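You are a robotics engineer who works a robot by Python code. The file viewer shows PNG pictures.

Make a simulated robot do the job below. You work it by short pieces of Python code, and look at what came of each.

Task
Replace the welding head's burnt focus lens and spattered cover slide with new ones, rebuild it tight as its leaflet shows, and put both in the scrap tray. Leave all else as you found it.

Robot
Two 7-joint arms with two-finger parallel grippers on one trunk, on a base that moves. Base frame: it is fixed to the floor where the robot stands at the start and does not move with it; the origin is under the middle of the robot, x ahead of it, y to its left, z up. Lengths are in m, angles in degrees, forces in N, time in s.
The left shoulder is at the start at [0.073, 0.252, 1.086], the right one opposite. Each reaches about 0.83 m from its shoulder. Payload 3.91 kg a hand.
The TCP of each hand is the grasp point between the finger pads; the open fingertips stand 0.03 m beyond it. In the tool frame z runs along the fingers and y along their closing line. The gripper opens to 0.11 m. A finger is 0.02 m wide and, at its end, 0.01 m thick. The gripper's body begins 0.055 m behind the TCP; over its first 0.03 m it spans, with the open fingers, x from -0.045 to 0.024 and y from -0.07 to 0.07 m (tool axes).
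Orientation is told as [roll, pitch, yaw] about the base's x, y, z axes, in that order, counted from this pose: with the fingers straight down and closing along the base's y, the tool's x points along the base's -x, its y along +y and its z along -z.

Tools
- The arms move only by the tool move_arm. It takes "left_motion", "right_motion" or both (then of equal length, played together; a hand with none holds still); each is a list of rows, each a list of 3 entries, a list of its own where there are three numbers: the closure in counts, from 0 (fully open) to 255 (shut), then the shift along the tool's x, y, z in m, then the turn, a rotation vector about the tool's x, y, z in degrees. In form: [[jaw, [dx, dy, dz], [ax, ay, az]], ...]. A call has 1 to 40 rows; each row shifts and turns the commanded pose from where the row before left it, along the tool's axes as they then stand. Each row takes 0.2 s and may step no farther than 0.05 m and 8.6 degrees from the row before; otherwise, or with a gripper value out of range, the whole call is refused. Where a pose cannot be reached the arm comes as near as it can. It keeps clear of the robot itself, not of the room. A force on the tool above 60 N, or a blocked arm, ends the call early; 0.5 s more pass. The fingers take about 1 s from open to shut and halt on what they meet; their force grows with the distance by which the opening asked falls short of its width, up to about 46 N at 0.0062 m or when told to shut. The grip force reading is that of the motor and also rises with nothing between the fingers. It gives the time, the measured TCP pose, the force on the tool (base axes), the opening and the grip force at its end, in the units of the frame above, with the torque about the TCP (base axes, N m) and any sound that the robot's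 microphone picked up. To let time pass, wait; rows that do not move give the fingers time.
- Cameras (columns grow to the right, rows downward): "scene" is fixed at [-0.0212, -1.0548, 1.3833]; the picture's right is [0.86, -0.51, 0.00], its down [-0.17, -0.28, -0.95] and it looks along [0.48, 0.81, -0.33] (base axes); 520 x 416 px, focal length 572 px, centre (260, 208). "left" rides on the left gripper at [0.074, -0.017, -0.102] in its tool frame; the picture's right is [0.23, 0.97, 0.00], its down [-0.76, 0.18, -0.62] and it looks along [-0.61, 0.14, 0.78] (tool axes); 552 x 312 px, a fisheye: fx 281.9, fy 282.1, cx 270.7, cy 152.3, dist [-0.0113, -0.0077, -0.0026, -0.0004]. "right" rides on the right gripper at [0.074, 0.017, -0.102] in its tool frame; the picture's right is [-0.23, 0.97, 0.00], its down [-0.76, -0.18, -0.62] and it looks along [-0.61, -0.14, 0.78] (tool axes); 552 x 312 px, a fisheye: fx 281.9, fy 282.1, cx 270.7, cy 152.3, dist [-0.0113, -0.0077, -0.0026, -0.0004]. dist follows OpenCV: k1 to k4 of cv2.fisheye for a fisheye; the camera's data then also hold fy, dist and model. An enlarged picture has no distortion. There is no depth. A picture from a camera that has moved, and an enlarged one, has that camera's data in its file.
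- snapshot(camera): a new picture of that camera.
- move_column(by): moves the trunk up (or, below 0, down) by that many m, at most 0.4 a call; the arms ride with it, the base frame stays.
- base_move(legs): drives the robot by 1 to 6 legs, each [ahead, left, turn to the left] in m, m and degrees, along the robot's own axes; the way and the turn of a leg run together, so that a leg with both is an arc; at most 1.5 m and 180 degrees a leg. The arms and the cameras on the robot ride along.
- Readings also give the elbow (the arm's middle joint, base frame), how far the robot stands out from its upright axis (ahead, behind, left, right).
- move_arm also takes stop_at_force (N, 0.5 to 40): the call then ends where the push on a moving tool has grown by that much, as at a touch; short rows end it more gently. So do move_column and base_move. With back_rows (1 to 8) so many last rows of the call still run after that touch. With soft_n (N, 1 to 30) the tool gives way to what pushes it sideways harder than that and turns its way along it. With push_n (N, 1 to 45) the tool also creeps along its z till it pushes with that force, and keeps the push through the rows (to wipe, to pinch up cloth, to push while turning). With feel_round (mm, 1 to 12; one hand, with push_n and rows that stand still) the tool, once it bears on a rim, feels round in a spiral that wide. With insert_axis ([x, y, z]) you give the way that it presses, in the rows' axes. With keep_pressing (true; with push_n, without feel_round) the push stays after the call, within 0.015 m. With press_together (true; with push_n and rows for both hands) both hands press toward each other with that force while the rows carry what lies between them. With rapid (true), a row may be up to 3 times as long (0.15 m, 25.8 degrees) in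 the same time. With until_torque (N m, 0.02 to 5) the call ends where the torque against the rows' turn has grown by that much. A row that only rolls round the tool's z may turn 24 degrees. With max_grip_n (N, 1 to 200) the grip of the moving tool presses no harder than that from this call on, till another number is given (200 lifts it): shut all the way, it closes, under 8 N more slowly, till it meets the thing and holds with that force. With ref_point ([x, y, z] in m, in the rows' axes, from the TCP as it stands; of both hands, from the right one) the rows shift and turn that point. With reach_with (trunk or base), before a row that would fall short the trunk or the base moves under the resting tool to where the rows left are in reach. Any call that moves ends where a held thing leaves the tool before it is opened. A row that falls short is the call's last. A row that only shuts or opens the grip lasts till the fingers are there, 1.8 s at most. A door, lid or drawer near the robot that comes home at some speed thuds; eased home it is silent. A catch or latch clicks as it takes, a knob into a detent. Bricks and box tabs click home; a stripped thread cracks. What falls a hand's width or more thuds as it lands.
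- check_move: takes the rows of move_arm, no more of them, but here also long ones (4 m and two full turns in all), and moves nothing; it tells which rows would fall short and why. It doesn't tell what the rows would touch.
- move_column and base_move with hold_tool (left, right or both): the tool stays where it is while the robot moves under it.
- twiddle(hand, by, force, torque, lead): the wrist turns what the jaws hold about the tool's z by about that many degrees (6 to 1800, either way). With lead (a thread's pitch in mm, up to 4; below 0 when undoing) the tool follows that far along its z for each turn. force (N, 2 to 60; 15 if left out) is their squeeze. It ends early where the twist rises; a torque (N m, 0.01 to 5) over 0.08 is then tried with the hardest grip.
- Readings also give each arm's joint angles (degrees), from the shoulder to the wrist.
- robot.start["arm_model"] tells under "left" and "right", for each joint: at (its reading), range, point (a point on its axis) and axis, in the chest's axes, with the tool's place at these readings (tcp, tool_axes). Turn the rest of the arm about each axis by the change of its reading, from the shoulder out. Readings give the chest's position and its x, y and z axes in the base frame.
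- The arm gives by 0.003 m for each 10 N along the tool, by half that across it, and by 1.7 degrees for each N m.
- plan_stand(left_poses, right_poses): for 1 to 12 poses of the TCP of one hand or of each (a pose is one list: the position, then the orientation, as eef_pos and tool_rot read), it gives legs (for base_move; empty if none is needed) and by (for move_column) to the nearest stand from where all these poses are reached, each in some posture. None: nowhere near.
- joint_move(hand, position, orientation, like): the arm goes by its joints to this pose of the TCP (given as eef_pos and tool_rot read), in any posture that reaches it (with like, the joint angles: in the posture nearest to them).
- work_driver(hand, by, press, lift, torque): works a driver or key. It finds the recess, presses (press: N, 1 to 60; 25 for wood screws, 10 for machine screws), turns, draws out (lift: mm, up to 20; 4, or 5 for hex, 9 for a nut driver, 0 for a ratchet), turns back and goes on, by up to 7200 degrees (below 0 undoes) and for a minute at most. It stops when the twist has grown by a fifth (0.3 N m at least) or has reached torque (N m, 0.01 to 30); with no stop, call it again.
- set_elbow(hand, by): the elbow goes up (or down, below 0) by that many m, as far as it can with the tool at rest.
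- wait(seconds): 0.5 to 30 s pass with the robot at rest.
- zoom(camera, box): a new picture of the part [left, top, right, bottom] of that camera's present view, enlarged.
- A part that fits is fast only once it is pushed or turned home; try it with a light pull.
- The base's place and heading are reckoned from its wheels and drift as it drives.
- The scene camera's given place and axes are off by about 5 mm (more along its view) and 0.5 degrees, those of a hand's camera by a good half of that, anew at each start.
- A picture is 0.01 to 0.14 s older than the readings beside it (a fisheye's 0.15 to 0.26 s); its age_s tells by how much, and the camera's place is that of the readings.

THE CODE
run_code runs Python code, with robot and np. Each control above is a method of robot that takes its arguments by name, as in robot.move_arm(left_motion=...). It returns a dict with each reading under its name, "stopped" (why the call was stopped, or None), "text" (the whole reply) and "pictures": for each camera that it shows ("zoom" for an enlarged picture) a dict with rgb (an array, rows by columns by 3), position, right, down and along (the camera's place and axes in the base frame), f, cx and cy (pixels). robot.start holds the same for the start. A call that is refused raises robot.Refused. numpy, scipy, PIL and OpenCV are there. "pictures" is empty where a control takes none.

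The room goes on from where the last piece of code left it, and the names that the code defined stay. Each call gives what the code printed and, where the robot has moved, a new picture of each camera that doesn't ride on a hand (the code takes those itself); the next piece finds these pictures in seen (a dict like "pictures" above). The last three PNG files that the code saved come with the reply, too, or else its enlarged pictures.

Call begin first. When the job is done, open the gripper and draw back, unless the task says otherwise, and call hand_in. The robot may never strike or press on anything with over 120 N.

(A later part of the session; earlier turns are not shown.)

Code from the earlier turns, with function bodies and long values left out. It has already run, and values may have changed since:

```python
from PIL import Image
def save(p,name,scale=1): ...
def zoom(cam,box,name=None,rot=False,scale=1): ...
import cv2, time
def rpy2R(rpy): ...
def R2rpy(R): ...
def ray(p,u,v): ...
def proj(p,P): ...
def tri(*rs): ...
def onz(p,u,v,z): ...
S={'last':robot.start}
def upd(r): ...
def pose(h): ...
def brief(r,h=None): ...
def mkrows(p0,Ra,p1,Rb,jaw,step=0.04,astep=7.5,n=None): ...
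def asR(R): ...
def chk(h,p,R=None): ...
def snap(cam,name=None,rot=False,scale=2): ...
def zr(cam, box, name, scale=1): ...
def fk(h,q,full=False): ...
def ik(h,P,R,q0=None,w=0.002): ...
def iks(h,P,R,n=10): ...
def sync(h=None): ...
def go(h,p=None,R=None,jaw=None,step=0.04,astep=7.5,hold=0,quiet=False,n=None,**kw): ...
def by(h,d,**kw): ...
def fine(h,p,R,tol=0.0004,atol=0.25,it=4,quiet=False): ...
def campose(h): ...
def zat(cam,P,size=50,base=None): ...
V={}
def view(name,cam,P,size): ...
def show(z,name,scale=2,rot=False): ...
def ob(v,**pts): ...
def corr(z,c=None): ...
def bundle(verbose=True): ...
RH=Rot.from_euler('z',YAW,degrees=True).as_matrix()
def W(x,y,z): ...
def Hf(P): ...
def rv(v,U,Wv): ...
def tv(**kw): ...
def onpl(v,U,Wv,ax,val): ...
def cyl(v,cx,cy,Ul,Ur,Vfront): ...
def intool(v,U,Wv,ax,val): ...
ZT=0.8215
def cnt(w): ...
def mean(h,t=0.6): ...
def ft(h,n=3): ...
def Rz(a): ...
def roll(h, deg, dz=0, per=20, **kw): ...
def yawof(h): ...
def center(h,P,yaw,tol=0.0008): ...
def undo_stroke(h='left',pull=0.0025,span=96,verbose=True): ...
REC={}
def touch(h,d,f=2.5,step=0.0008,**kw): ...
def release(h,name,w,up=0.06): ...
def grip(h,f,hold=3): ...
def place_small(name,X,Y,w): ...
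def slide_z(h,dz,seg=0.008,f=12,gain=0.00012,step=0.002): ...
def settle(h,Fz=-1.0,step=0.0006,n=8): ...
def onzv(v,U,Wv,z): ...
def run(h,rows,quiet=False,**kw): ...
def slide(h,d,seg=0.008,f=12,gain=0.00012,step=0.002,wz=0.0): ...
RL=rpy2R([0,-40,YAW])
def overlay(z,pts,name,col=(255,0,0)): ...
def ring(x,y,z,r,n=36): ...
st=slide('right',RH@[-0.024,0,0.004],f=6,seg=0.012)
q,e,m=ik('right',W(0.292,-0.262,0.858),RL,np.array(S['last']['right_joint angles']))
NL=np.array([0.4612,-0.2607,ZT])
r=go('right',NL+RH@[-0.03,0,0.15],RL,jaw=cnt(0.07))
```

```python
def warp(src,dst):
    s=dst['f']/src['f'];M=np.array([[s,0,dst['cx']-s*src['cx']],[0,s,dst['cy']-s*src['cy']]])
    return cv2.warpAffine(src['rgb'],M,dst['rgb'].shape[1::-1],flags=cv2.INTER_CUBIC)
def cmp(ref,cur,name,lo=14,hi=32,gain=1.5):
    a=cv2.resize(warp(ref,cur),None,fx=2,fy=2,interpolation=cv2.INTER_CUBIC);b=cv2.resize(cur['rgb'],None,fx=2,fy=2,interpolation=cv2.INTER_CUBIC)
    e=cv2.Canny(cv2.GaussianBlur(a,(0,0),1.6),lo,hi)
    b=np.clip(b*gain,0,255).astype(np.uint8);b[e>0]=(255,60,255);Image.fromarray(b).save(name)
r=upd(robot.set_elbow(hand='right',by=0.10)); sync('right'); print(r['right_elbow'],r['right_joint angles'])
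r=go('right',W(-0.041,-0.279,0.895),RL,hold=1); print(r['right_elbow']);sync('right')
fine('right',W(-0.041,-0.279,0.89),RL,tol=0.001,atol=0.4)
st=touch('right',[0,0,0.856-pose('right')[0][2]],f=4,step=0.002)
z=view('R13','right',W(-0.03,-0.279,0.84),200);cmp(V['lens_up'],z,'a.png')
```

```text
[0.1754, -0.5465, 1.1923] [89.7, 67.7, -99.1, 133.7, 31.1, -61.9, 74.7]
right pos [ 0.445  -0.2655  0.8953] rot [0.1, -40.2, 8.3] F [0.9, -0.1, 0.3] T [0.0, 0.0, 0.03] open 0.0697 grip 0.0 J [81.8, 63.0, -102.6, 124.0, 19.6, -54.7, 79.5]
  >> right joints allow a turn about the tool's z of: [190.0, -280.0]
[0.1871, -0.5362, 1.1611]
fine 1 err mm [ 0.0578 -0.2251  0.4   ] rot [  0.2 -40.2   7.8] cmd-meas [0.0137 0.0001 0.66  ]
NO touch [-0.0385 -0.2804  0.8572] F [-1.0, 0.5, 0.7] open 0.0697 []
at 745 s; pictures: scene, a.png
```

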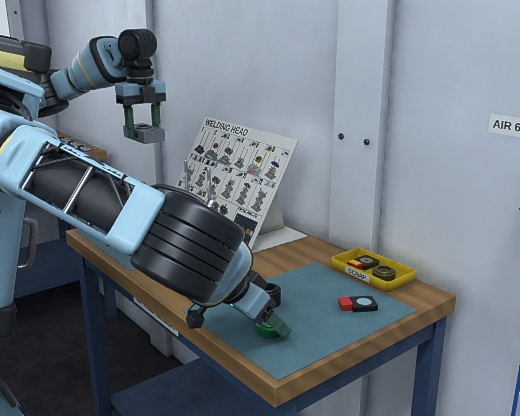

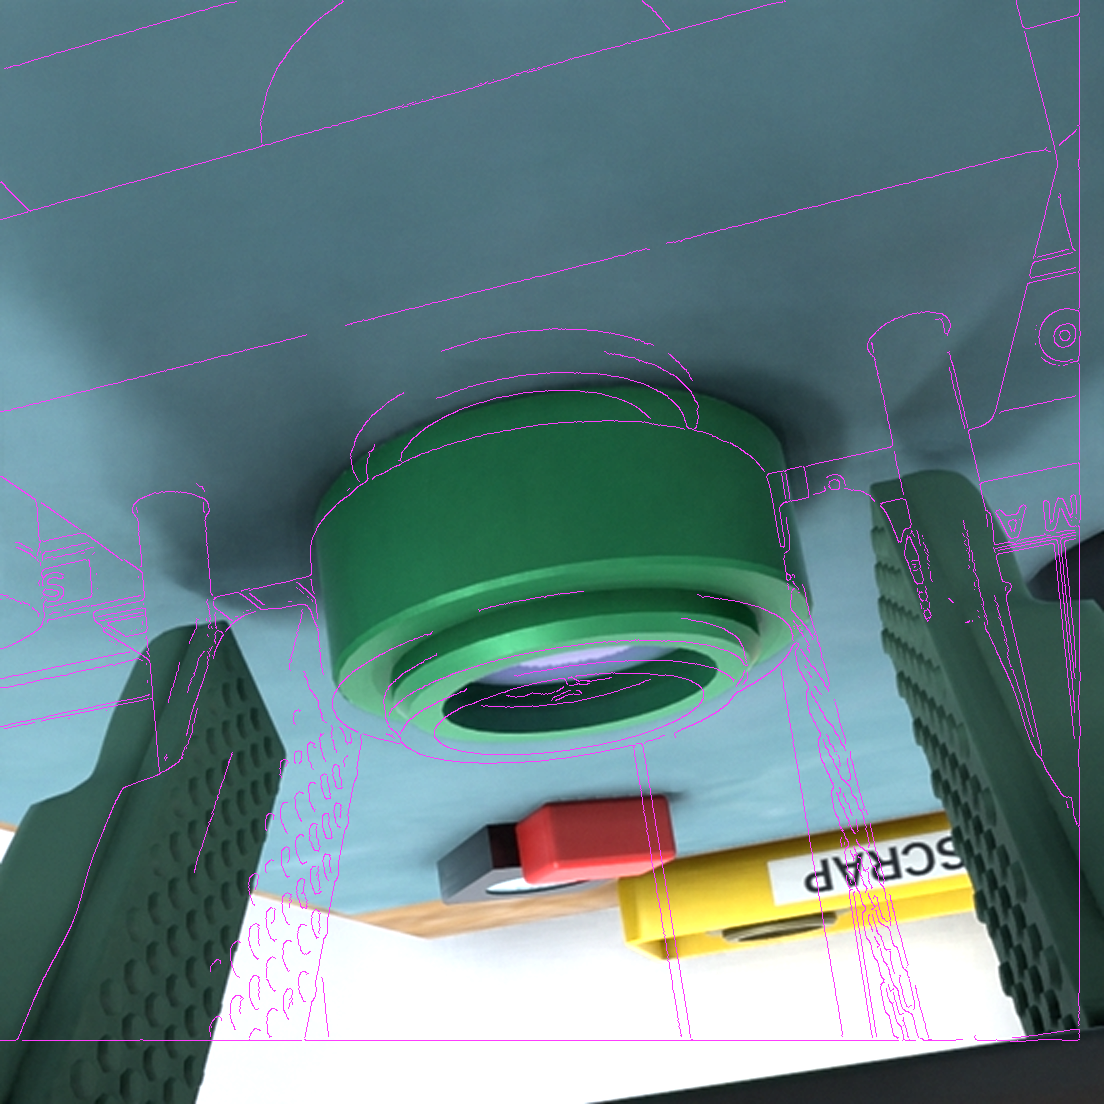

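```python
by('right',RH@[-0.0028,0.0014,-0.0022],hold=1,quiet=True);print(Hf(pose('right')[0]),mean('right'))
z=view('R13','right',W(-0.03,-0.279,0.84),200);cmp(V['lens_up'],z,'a.png')
```

```text
[-0.0423 -0.2786  0.8537] [ 0.15 -0.08  0.26]
at 747 s; pictures: scene, a.png
```

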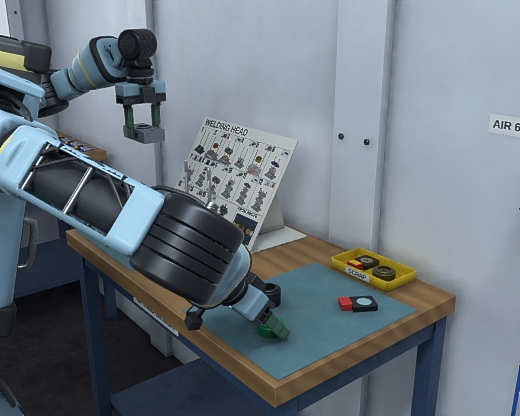

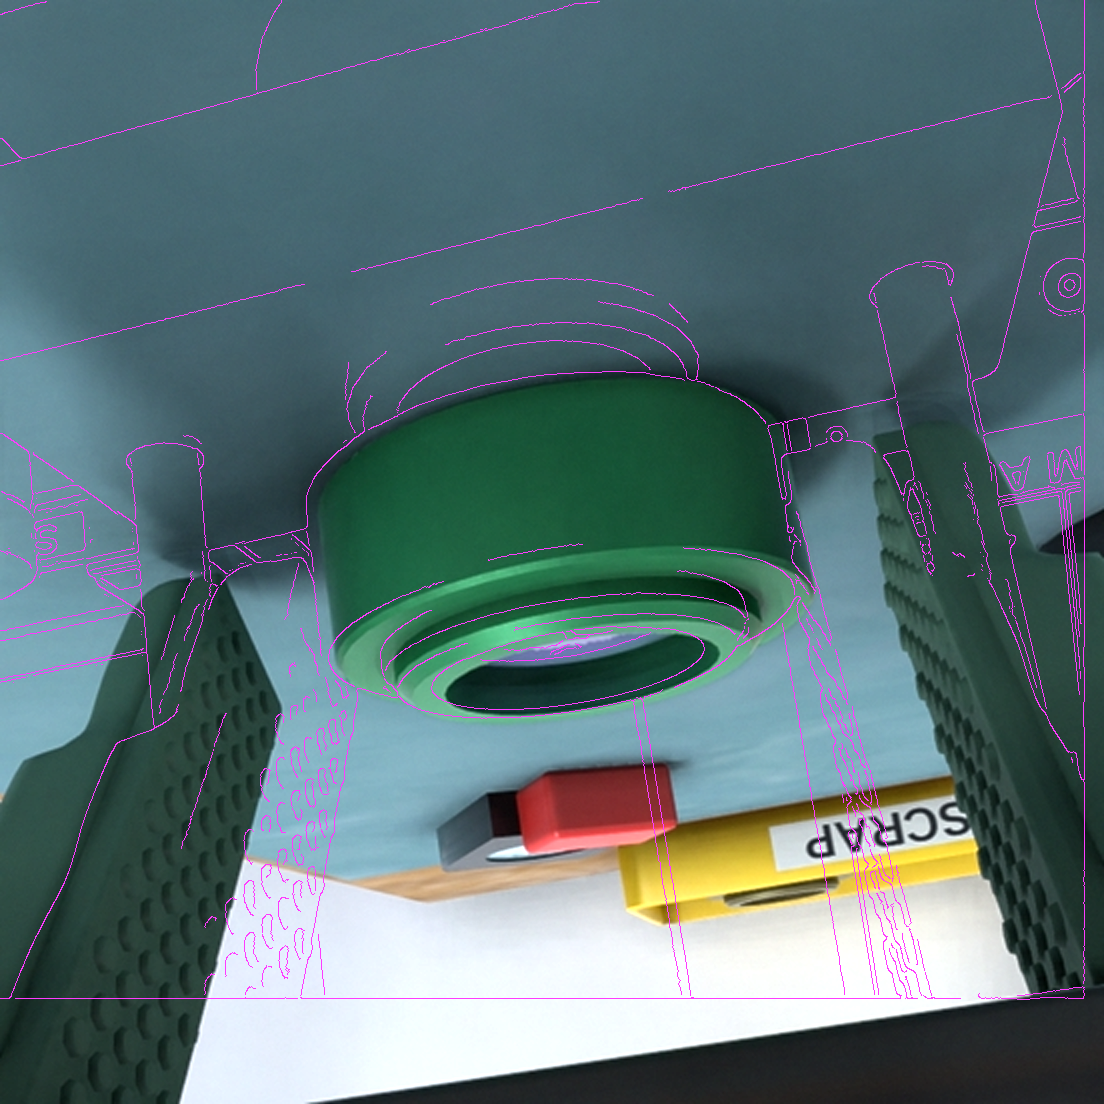

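```python
by('right',RH@[0,0.001,0.0008],hold=1,quiet=True)
F=grip('right',30)
by('right',[0,0,0.02],step=0.007,quiet=True)
z=view('R14','right',pose('right')[0]+RH@[0.01,0,-0.02],200);cmp(V['lens_up'],z,'a.png')
go('right',W(-0.03,-0.26,0.95),quiet=True)
go('right',W(-0.04,-0.19,1.01),quiet=True)
go('right',W(-0.07,-0.11,1.02),quiet=True)
go('right',W(-0.075,0,1.015),quiet=True); sync('right')
go('right',W(-0.05,-0.0003,1.003),REC['lens_up'][1],hold=1); fine('right',W(-0.05,-0.0003,1.002),REC['lens_up'][1],tol=0.001,atol=0.4)
st=slide('right',RH@[-0.0158-Hf(pose('right')[0])[0],0,-0.001],f=5,seg=0.009); assert st is None
z=view('R15','right',W(-0.01,0,0.97),200);cmp(V['lens_up'],z,'b.png')
cmp(V['lens_ups'],zat('scene',W(-0.02,0,0.98),80),'c.png')
```

```text
grip open 0.0492 force 27.3 F [-0.7295 -0.1594  0.38  ] T [0.05, -0.03, 0.02] at [-0.0438 -0.2777  0.8554] [0.1, -40.1, 7.7]
right pos [0.3977 0.0088 1.0038] rot [-0.4, -39.8, 8.2] F [0.4, 0.7, -0.9] T [0.02, 0.03, -0.01] open 0.0492 grip 26.2 J [91.9, 14.6, -95.3, 122.9, 36.3, -96.8, 98.7]
  >> right joints allow a turn about the tool's z of: [140.0, -210.0]
fine 3 err mm [ 0.2975  0.8815 -1.8   ] rot [ -0.2 -39.6   7.6] cmd-meas [-0.4496  1.0978  2.96  ]
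[-0.0408  0.0002  0.9989] [-0.2, -39.7, 7.6] F [-0.1 -0.3 -0.8] T [-0.03, 0.02, 0.0] 0.0492  
[-0.033  -0.0003  0.9994] [-0.2, -39.8, 7.5] F [ 0.1 -0.3 -0.6] T [0.0, 0.01, -0.01] 0.0492  
[-0.0236 -0.0001  1.    ] [-0.2, -39.6, 7.6] F [-0.3  0.  -0.8] T [-0.01, 0.01, 0.0] 0.0492  
[-0.0155  0.0004  1.    ] [-0.2, -39.6, 7.6] F [-0.3 -0.3 -0.3] T [0.01, 0.02, 0.01] 0.0492
at 767 s; pictures: scene, a.png, b.png, c.png
```

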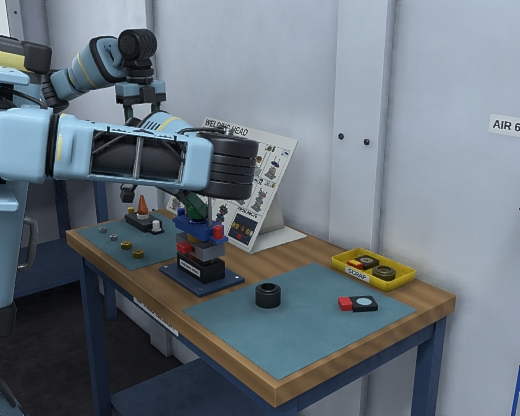

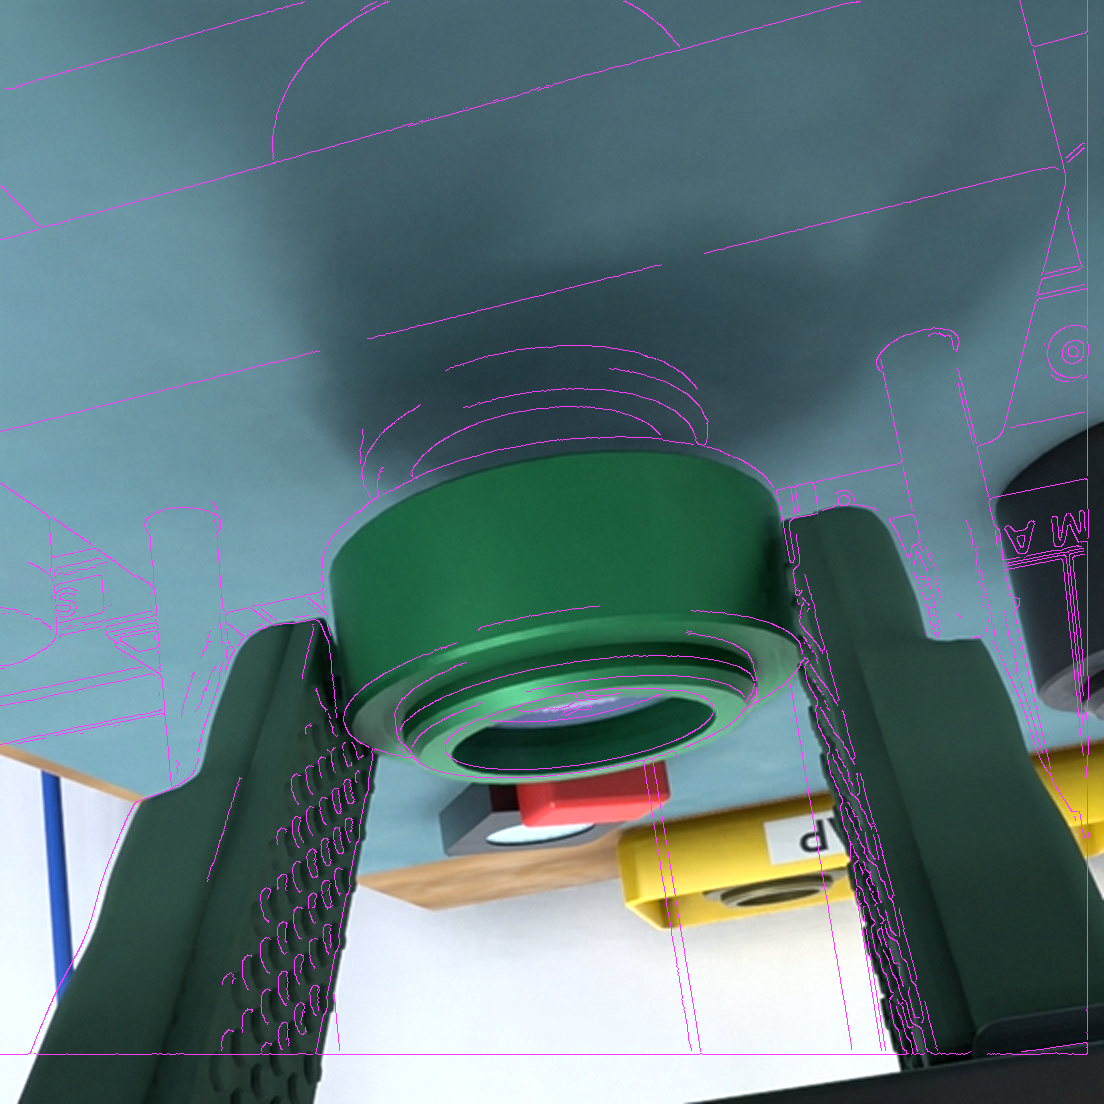

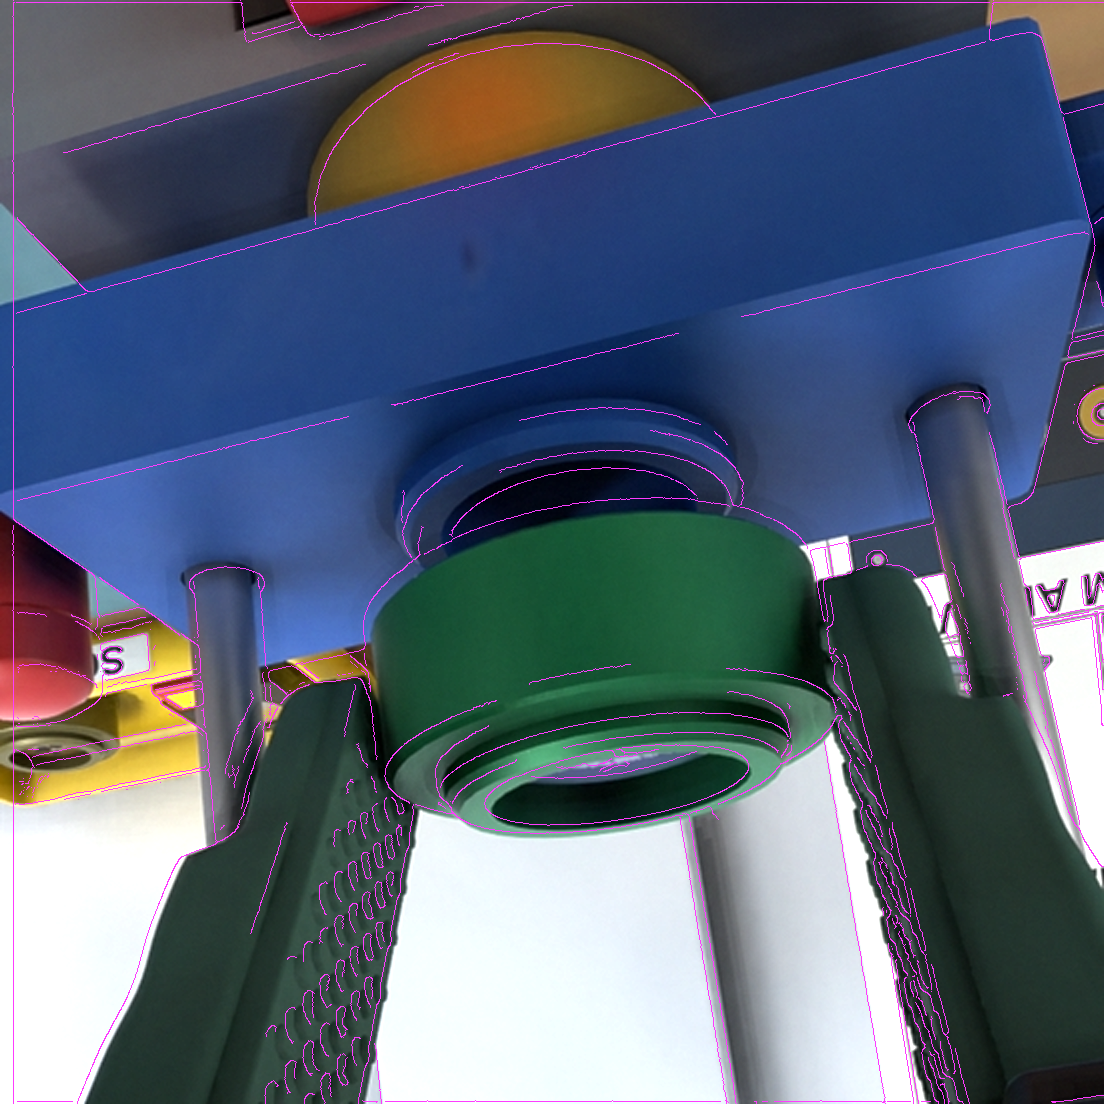

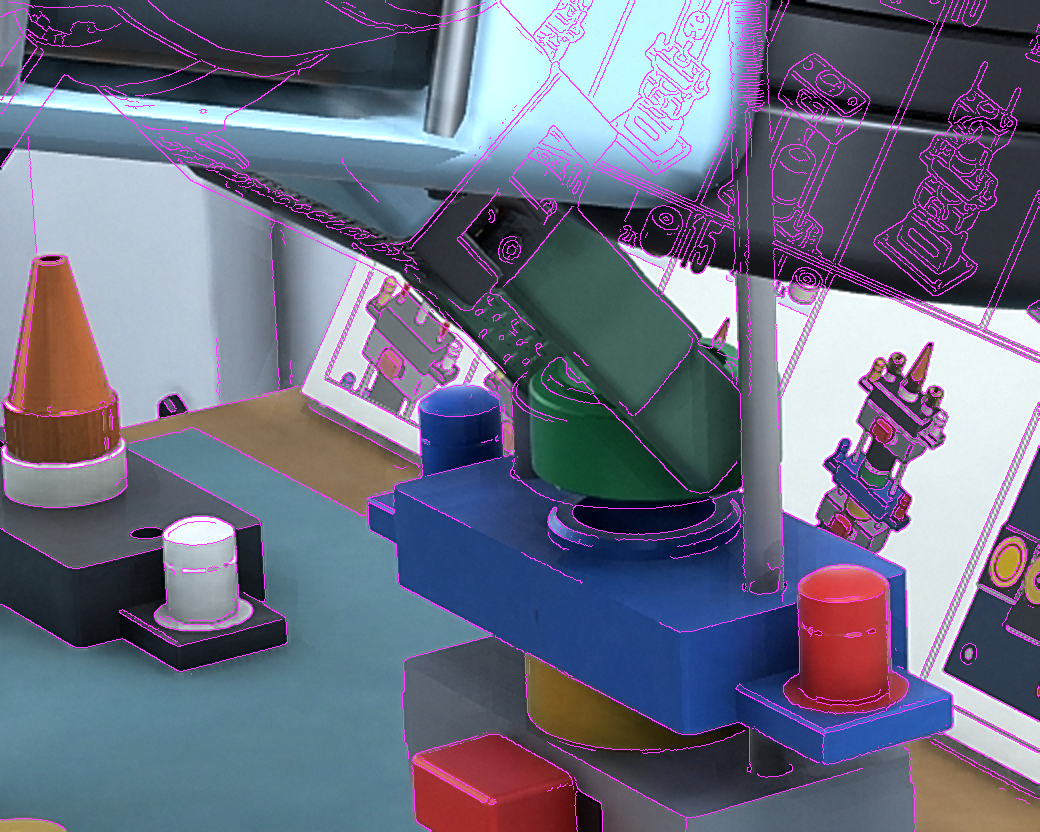

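```python
by('right',RH@[-0.0037,-0.0006,-0.004],hold=1,quiet=True);print(Hf(pose('right')[0]))
z=view('R15','right',W(-0.01,0,0.97),200);cmp(V['lens_on'],z,'b.png')
cmp(V['lens_ons'],zat('scene',W(-0.02,0,0.98),80),'c.png')
```

```text
[-0.0183  0.0005  0.997 ]
at 768 s; pictures: scene, b.png, c.png
```

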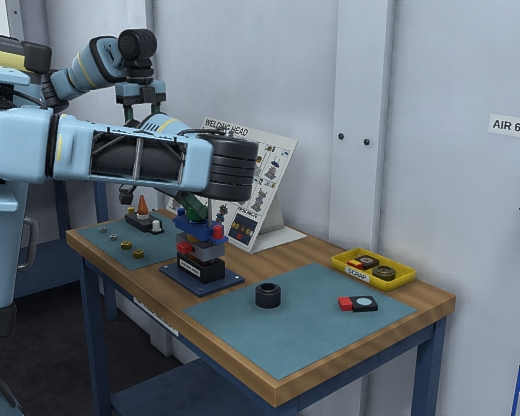

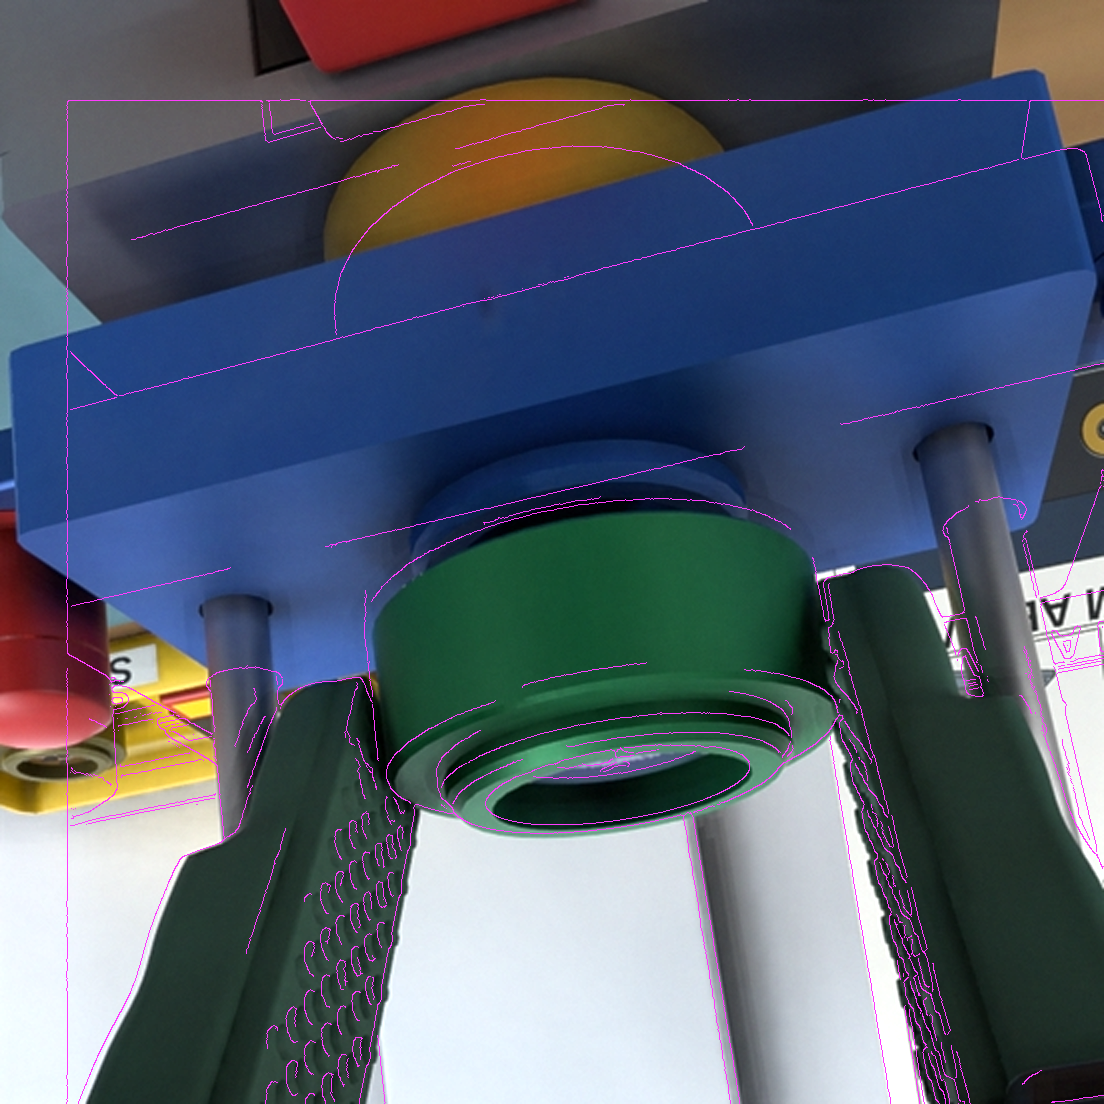

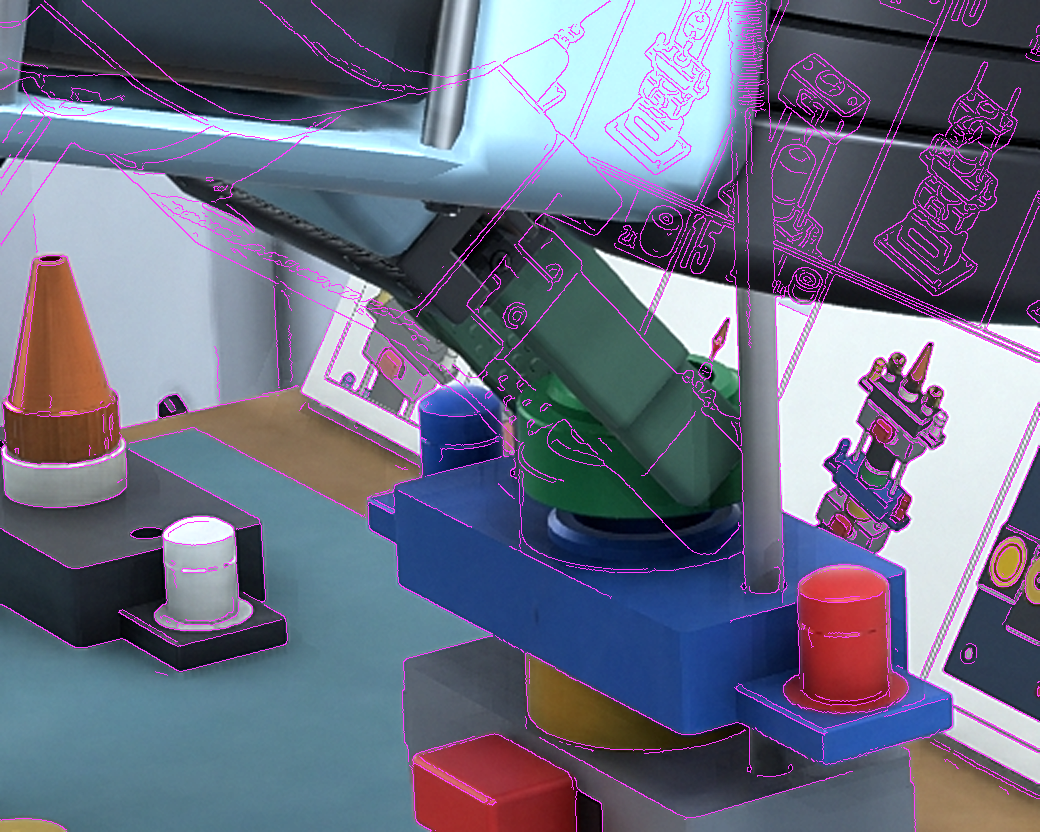

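```python
by('right',RH@[-0.0004,-0.0006,0],quiet=True)
st=touch('right',[0,0,-0.016],f=4,step=0.0007)
print(mean('right'),Hf(pose('right')[0]))
z=view('R15','right',W(-0.01,0,0.97),200);show(z,'b.png')
cmp(V['lens_ons'],zat('scene',W(-0.02,0,0.98),80),'c.png')
```

```text
touch [-0.0189 -0.0007  0.9864] F [0.6, -0.2, 0.3] open 0.0492 [] 
[-1.02  0.13  0.94] [-0.0186 -0.0007  0.9865]
at 774 s; pictures: scene, b.png, c.png
```

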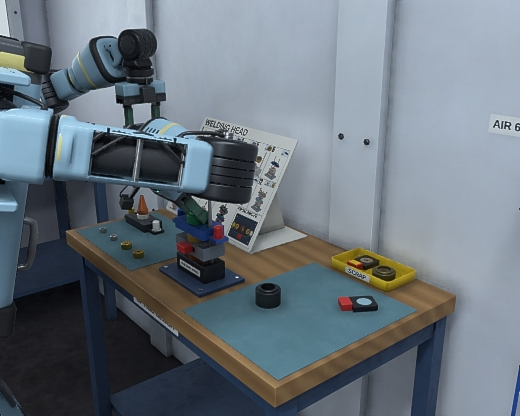

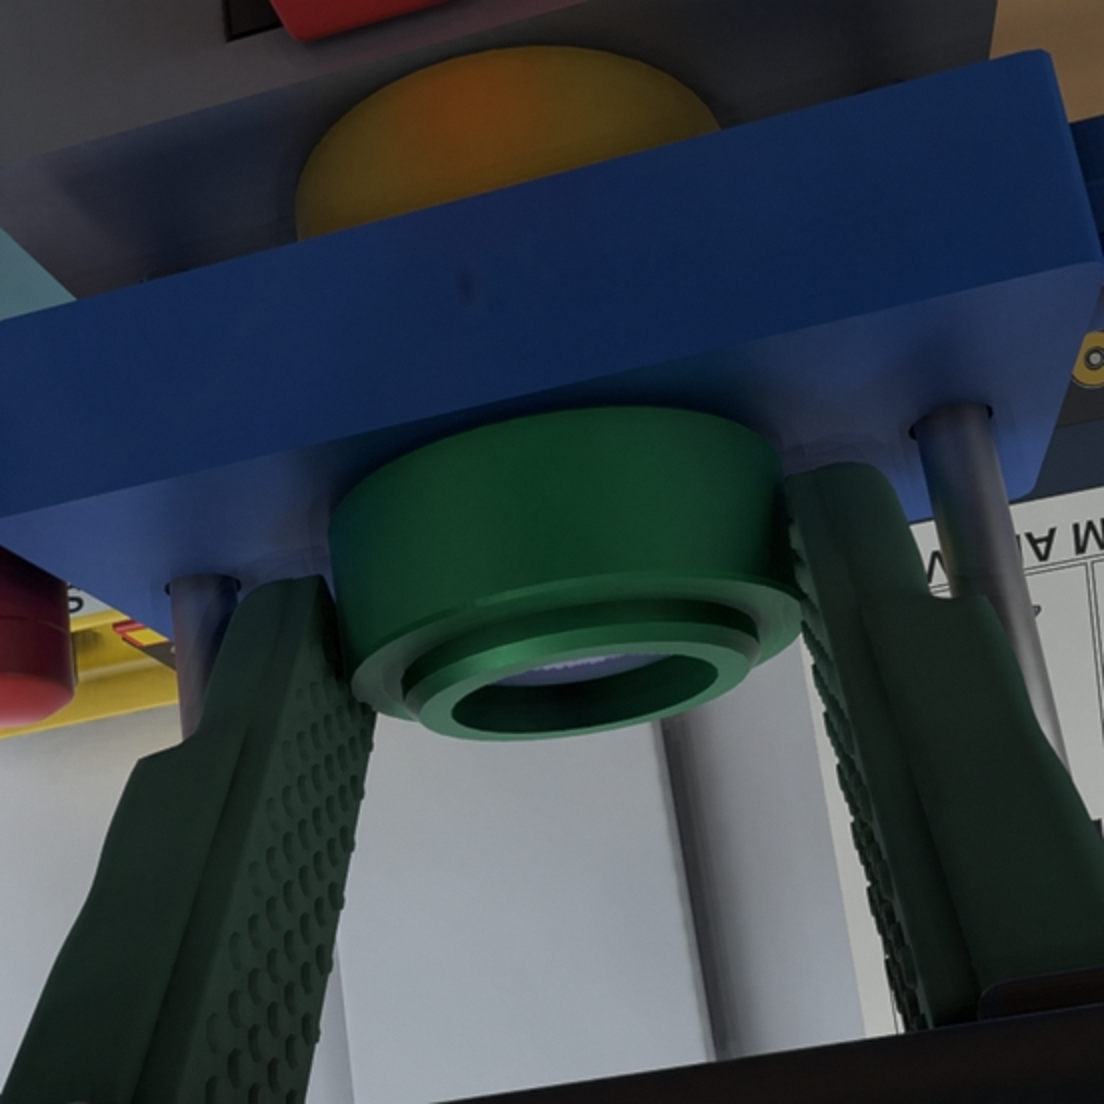

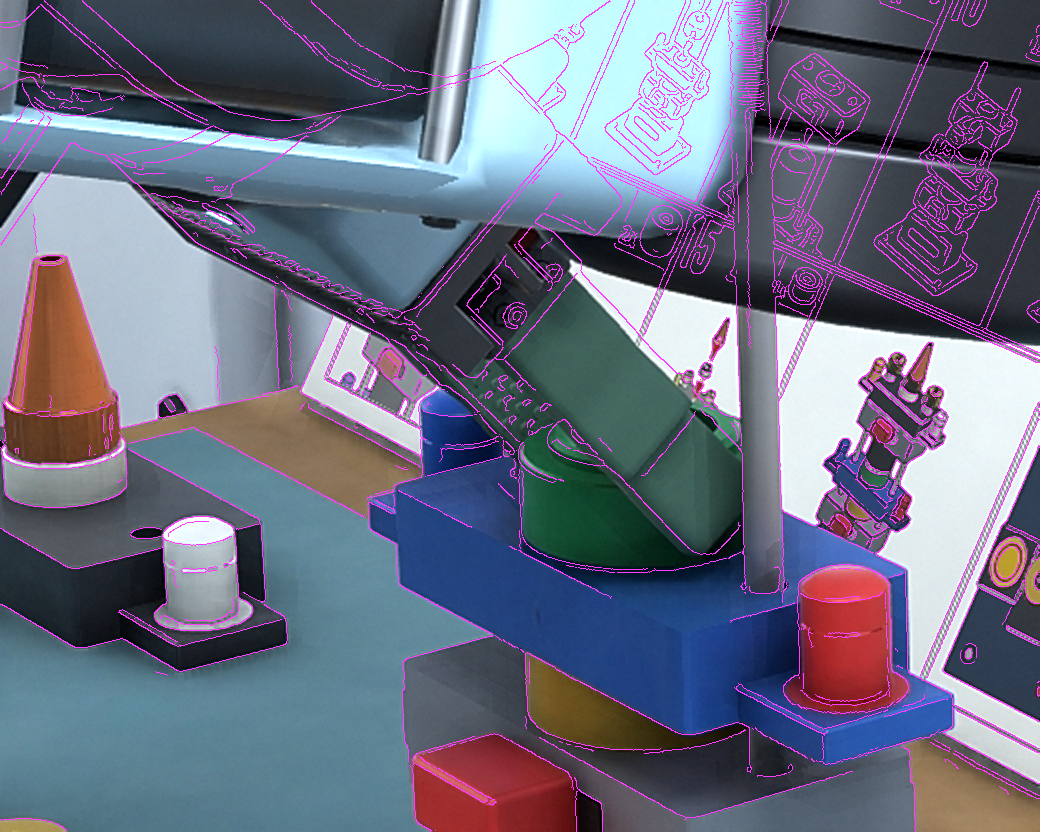

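```python
go('right',jaw=cnt(0.0555),hold=3)
st=slide('right',RH@[-0.024,0,0.004],f=6,seg=0.008)
go('right',W(-0.06,0,1.0),step=0.01,quiet=True)
z=view('R16','right',W(-0.01,0,0.97),160);show(z,'b.png')
go('right',W(-0.07,-0.11,1.02),quiet=True)
Pt,Rt=REC['tube']
go('right',Pt+[0,0,0.12],Rt,jaw=cnt(0.068),quiet=True)
r=upd(robot.set_elbow(hand='right',by=0.03)); sync('right')
go('right',Pt+[0,0,0.05],Rt,hold=1);fine('right',Pt+[0,0,0.045],Rt,tol=0.001,atol=0.4)
st=touch('right',Pt-pose('right')[0],f=4,step=0.003)
print(Hf(Pt))
z=view('R17','right',W(0.04,-0.19,0.84),200);cmp(V['tube_table'],z,'a.png')
```

```text
right pos [0.4284 0.0129 0.9862] rot [-0.1, -39.6, 7.7] F [0.5, -0.6, -0.9] T [0.01, -0.01, 0.04] open 0.0551 grip 0.2 J [91.7, 14.6, -96.4, 116.4, 35.4, -91.2, 96.0]
  >> right joints allow a turn about the tool's z of: [140.0, -200.0]
[-0.0236 -0.0004  0.9877] [-0.1, -39.6, 7.6] F [0.3 0.3 0.2] T [-0.01, 0.01, 0.03] 0.0551  
[-0.0299 -0.0006  0.9896] [-0.1, -39.6, 7.6] F [-0.2  0.3  0.2] T [-0.01, 0.02, 0.0] 0.0551  
[-0.0372 -0.0007  0.9893] [-0.1, -39.6, 7.6] F [ 0.8 -0.2  0. ] T [0.0, 0.0, 0.0] 0.0551  
[-0.0433  0.0005  0.991 ] [-0.1, -39.6, 7.6] F [ 0.1 -0.4  0.2] T [0.0, 0.03, 0.03] 0.0551  
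right pos [ 0.496  -0.1718  0.9133] rot [-0.1, -40.2, 8.1] F [-0.9, 0.2, 0.1] T [-0.03, 0.01, -0.03] open 0.0687 grip 0.1 J [94.1, 43.1, -110.1, 115.5, 27.0, -61.2, 88.2]
  >> right joints allow a turn about the tool's z of: [170.0, -290.0]
fine 3 err mm [-0.2 -0.3 -0.4] rot [ -0.2 -40.2   8.2] cmd-meas [ 0.44  2.14 -3.24]
NO touch [ 0.0222 -0.1932  0.857 ] F [-0.2, -0.2, 0.6] open 0.0687 [] 
[ 0.0237 -0.1923  0.8584]
at 793 s; pictures: scene, b.png, a.png
```

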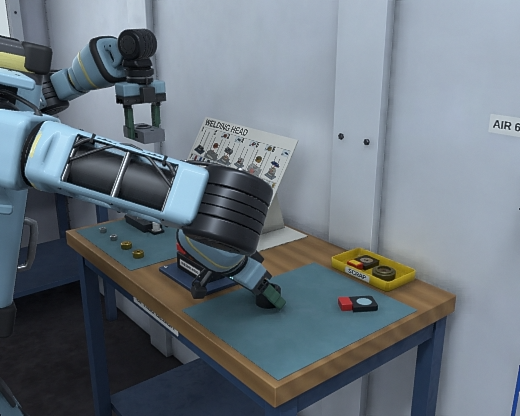

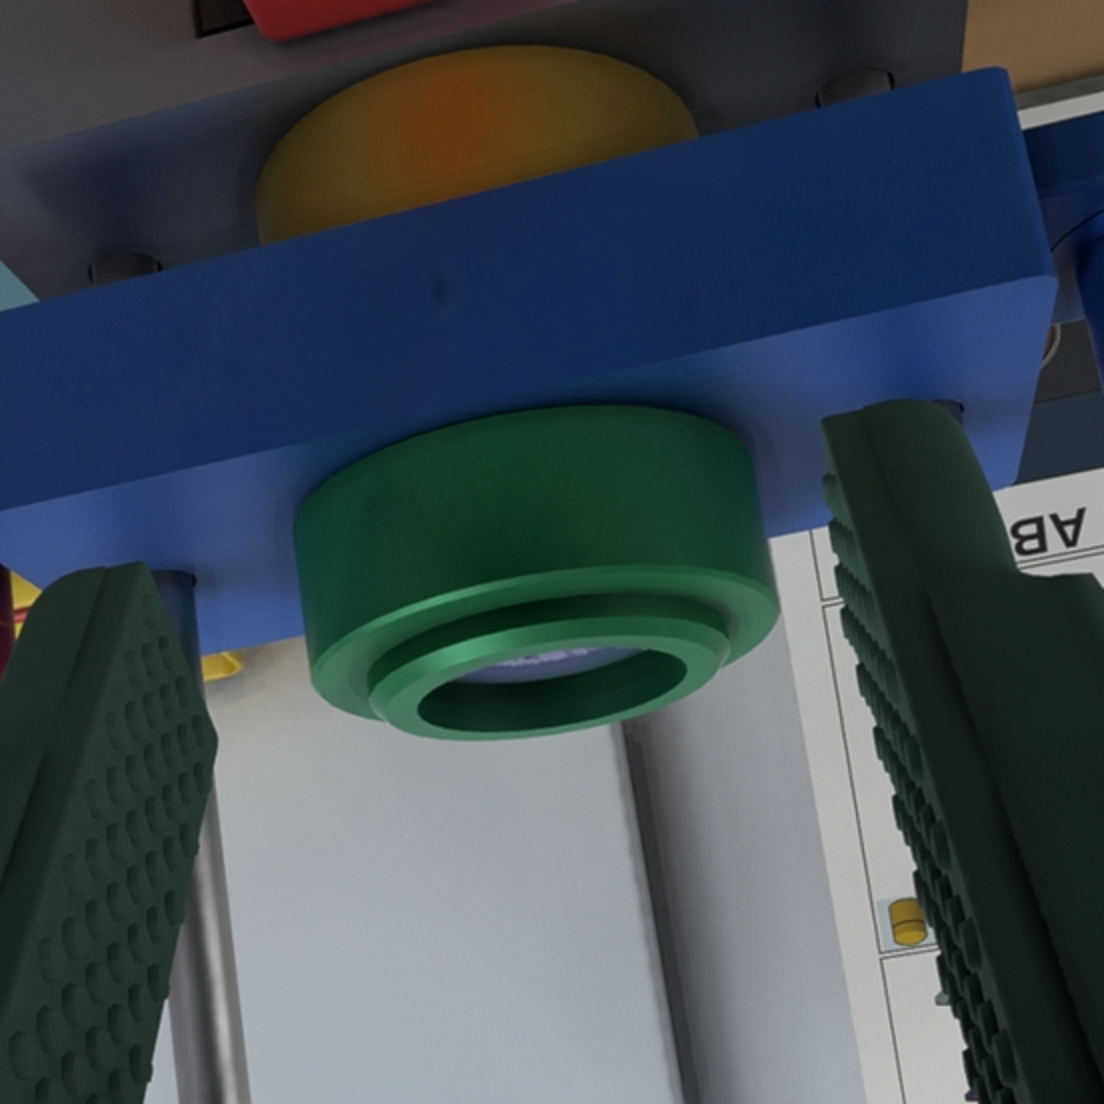

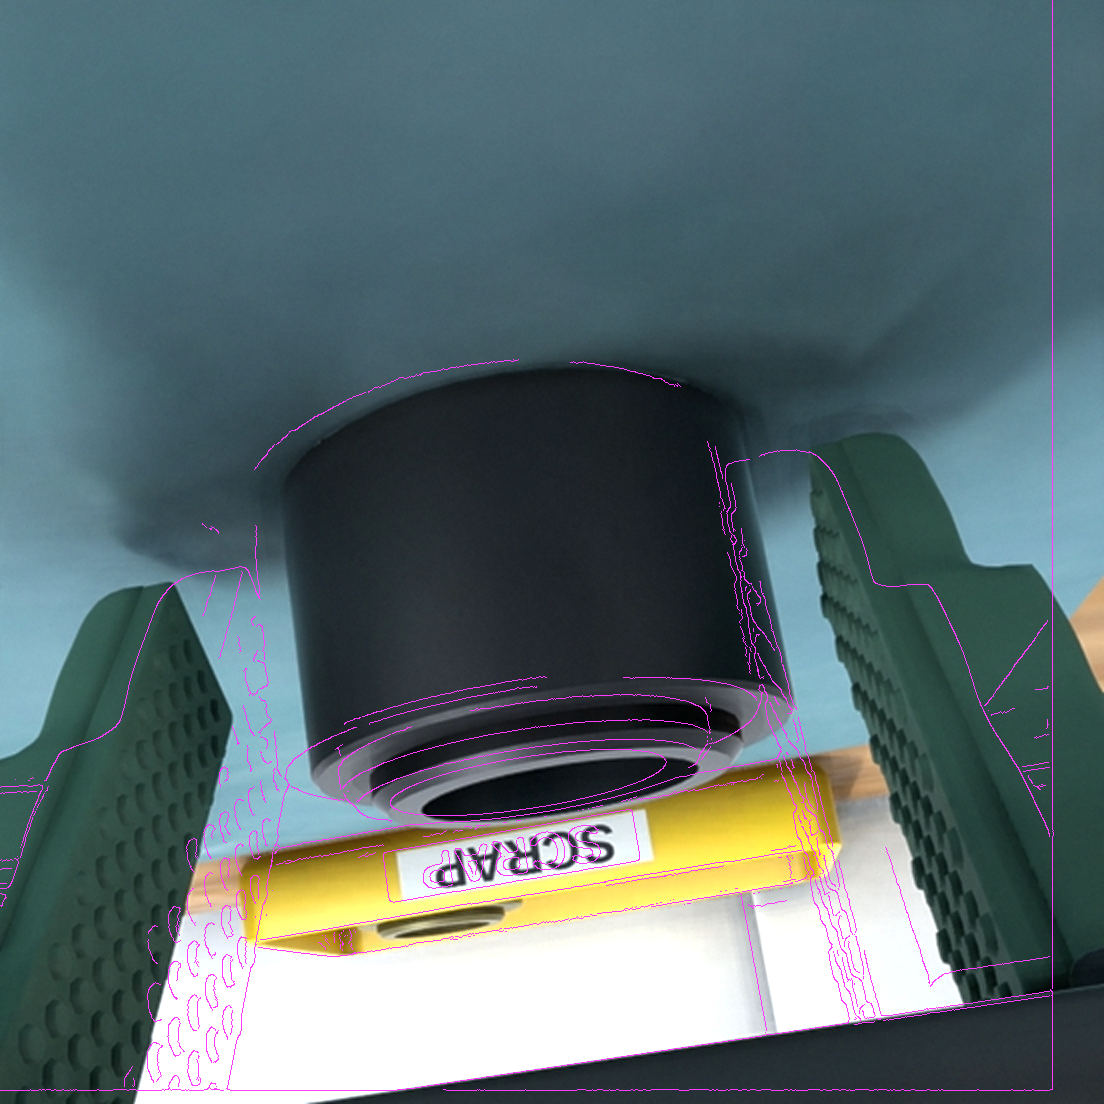

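```python
by('right',RH@[0.0015,0.003,0.001],hold=1,quiet=True);print(Hf(pose('right')[0]))
F=grip('right',30)
by('right',[0,0,0.02],step=0.007,quiet=True)
z=view('R18','right',pose('right')[0]+RH@[0.01,0,-0.02],200);cmp(V['tube_up'],z,'a.png')
go('right',W(0.0,-0.19,1.0),quiet=True)
go('right',W(-0.07,-0.11,1.03),quiet=True)
go('right',W(-0.075,0,1.03),quiet=True); sync('right')
go('right',W(-0.05,-0.0003,1.022),REC['tube_up'][1],hold=1); fine('right',W(-0.05,-0.0003,1.022),REC['tube_up'][1],tol=0.001,atol=0.4)
st=slide('right',RH@[-0.0172-Hf(pose('right')[0])[0],0,-0.001],f=5,seg=0.009); assert st is None
z=view('R19','right',W(-0.01,0,0.985),200);cmp(V['tube_up'],z,'b.png')
cmp(V['tube_ups'],zat('scene',W(-0.02,0,1.0),80),'c.png')
```

```text
[ 0.0253 -0.1907  0.8573]
grip open 0.0513 force 26.4 F [-0.3106 -0.4106  0.03  ] T [0.01, -0.02, 0.02] at [ 0.0256 -0.1906  0.8575] [-0.2, -40.1, 8.1]
right pos [0.3954 0.0099 1.021 ] rot [-0.2, -40.0, 8.3] F [0.7, -0.4, -1.2] T [0.02, 0.03, 0.05] open 0.0513 grip 26.1 J [102.3, 13.3, -100.6, 124.0, 43.5, -92.4, 105.3]
  >> right joints allow a turn about the tool's z of: [140.0, -190.0]
fine 2 err mm [-0.4025 -0.2185  0.5   ] rot [ -0.2 -39.8   8.2] cmd-meas [ 1.3664 -0.1518  1.42  ]
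[-0.0423  0.0007  1.0212] [-0.2, -39.8, 8.2] F [-0.3 -0.3 -1.5] T [0.01, 0.02, -0.02] 0.0513  
[-0.0352  0.0015  1.0204] [-0.3, -39.8, 8.2] F [-0.2  0.  -1.1] T [0.04, 0.05, 0.01] 0.0513  
[-0.0244  0.0012  1.0194] [-0.3, -39.8, 8.2] F [ 0.3  0.2 -1.1] T [-0.04, 0.04, 0.02] 0.0513  
[-0.0173  0.0033  1.0202] [-0.3, -39.8, 8.2] F [ 0.2  0.1 -1.6] T [0.0, 0.03, 0.02] 0.0513
at 812 s; pictures: scene, a.png, b.png, c.png
```

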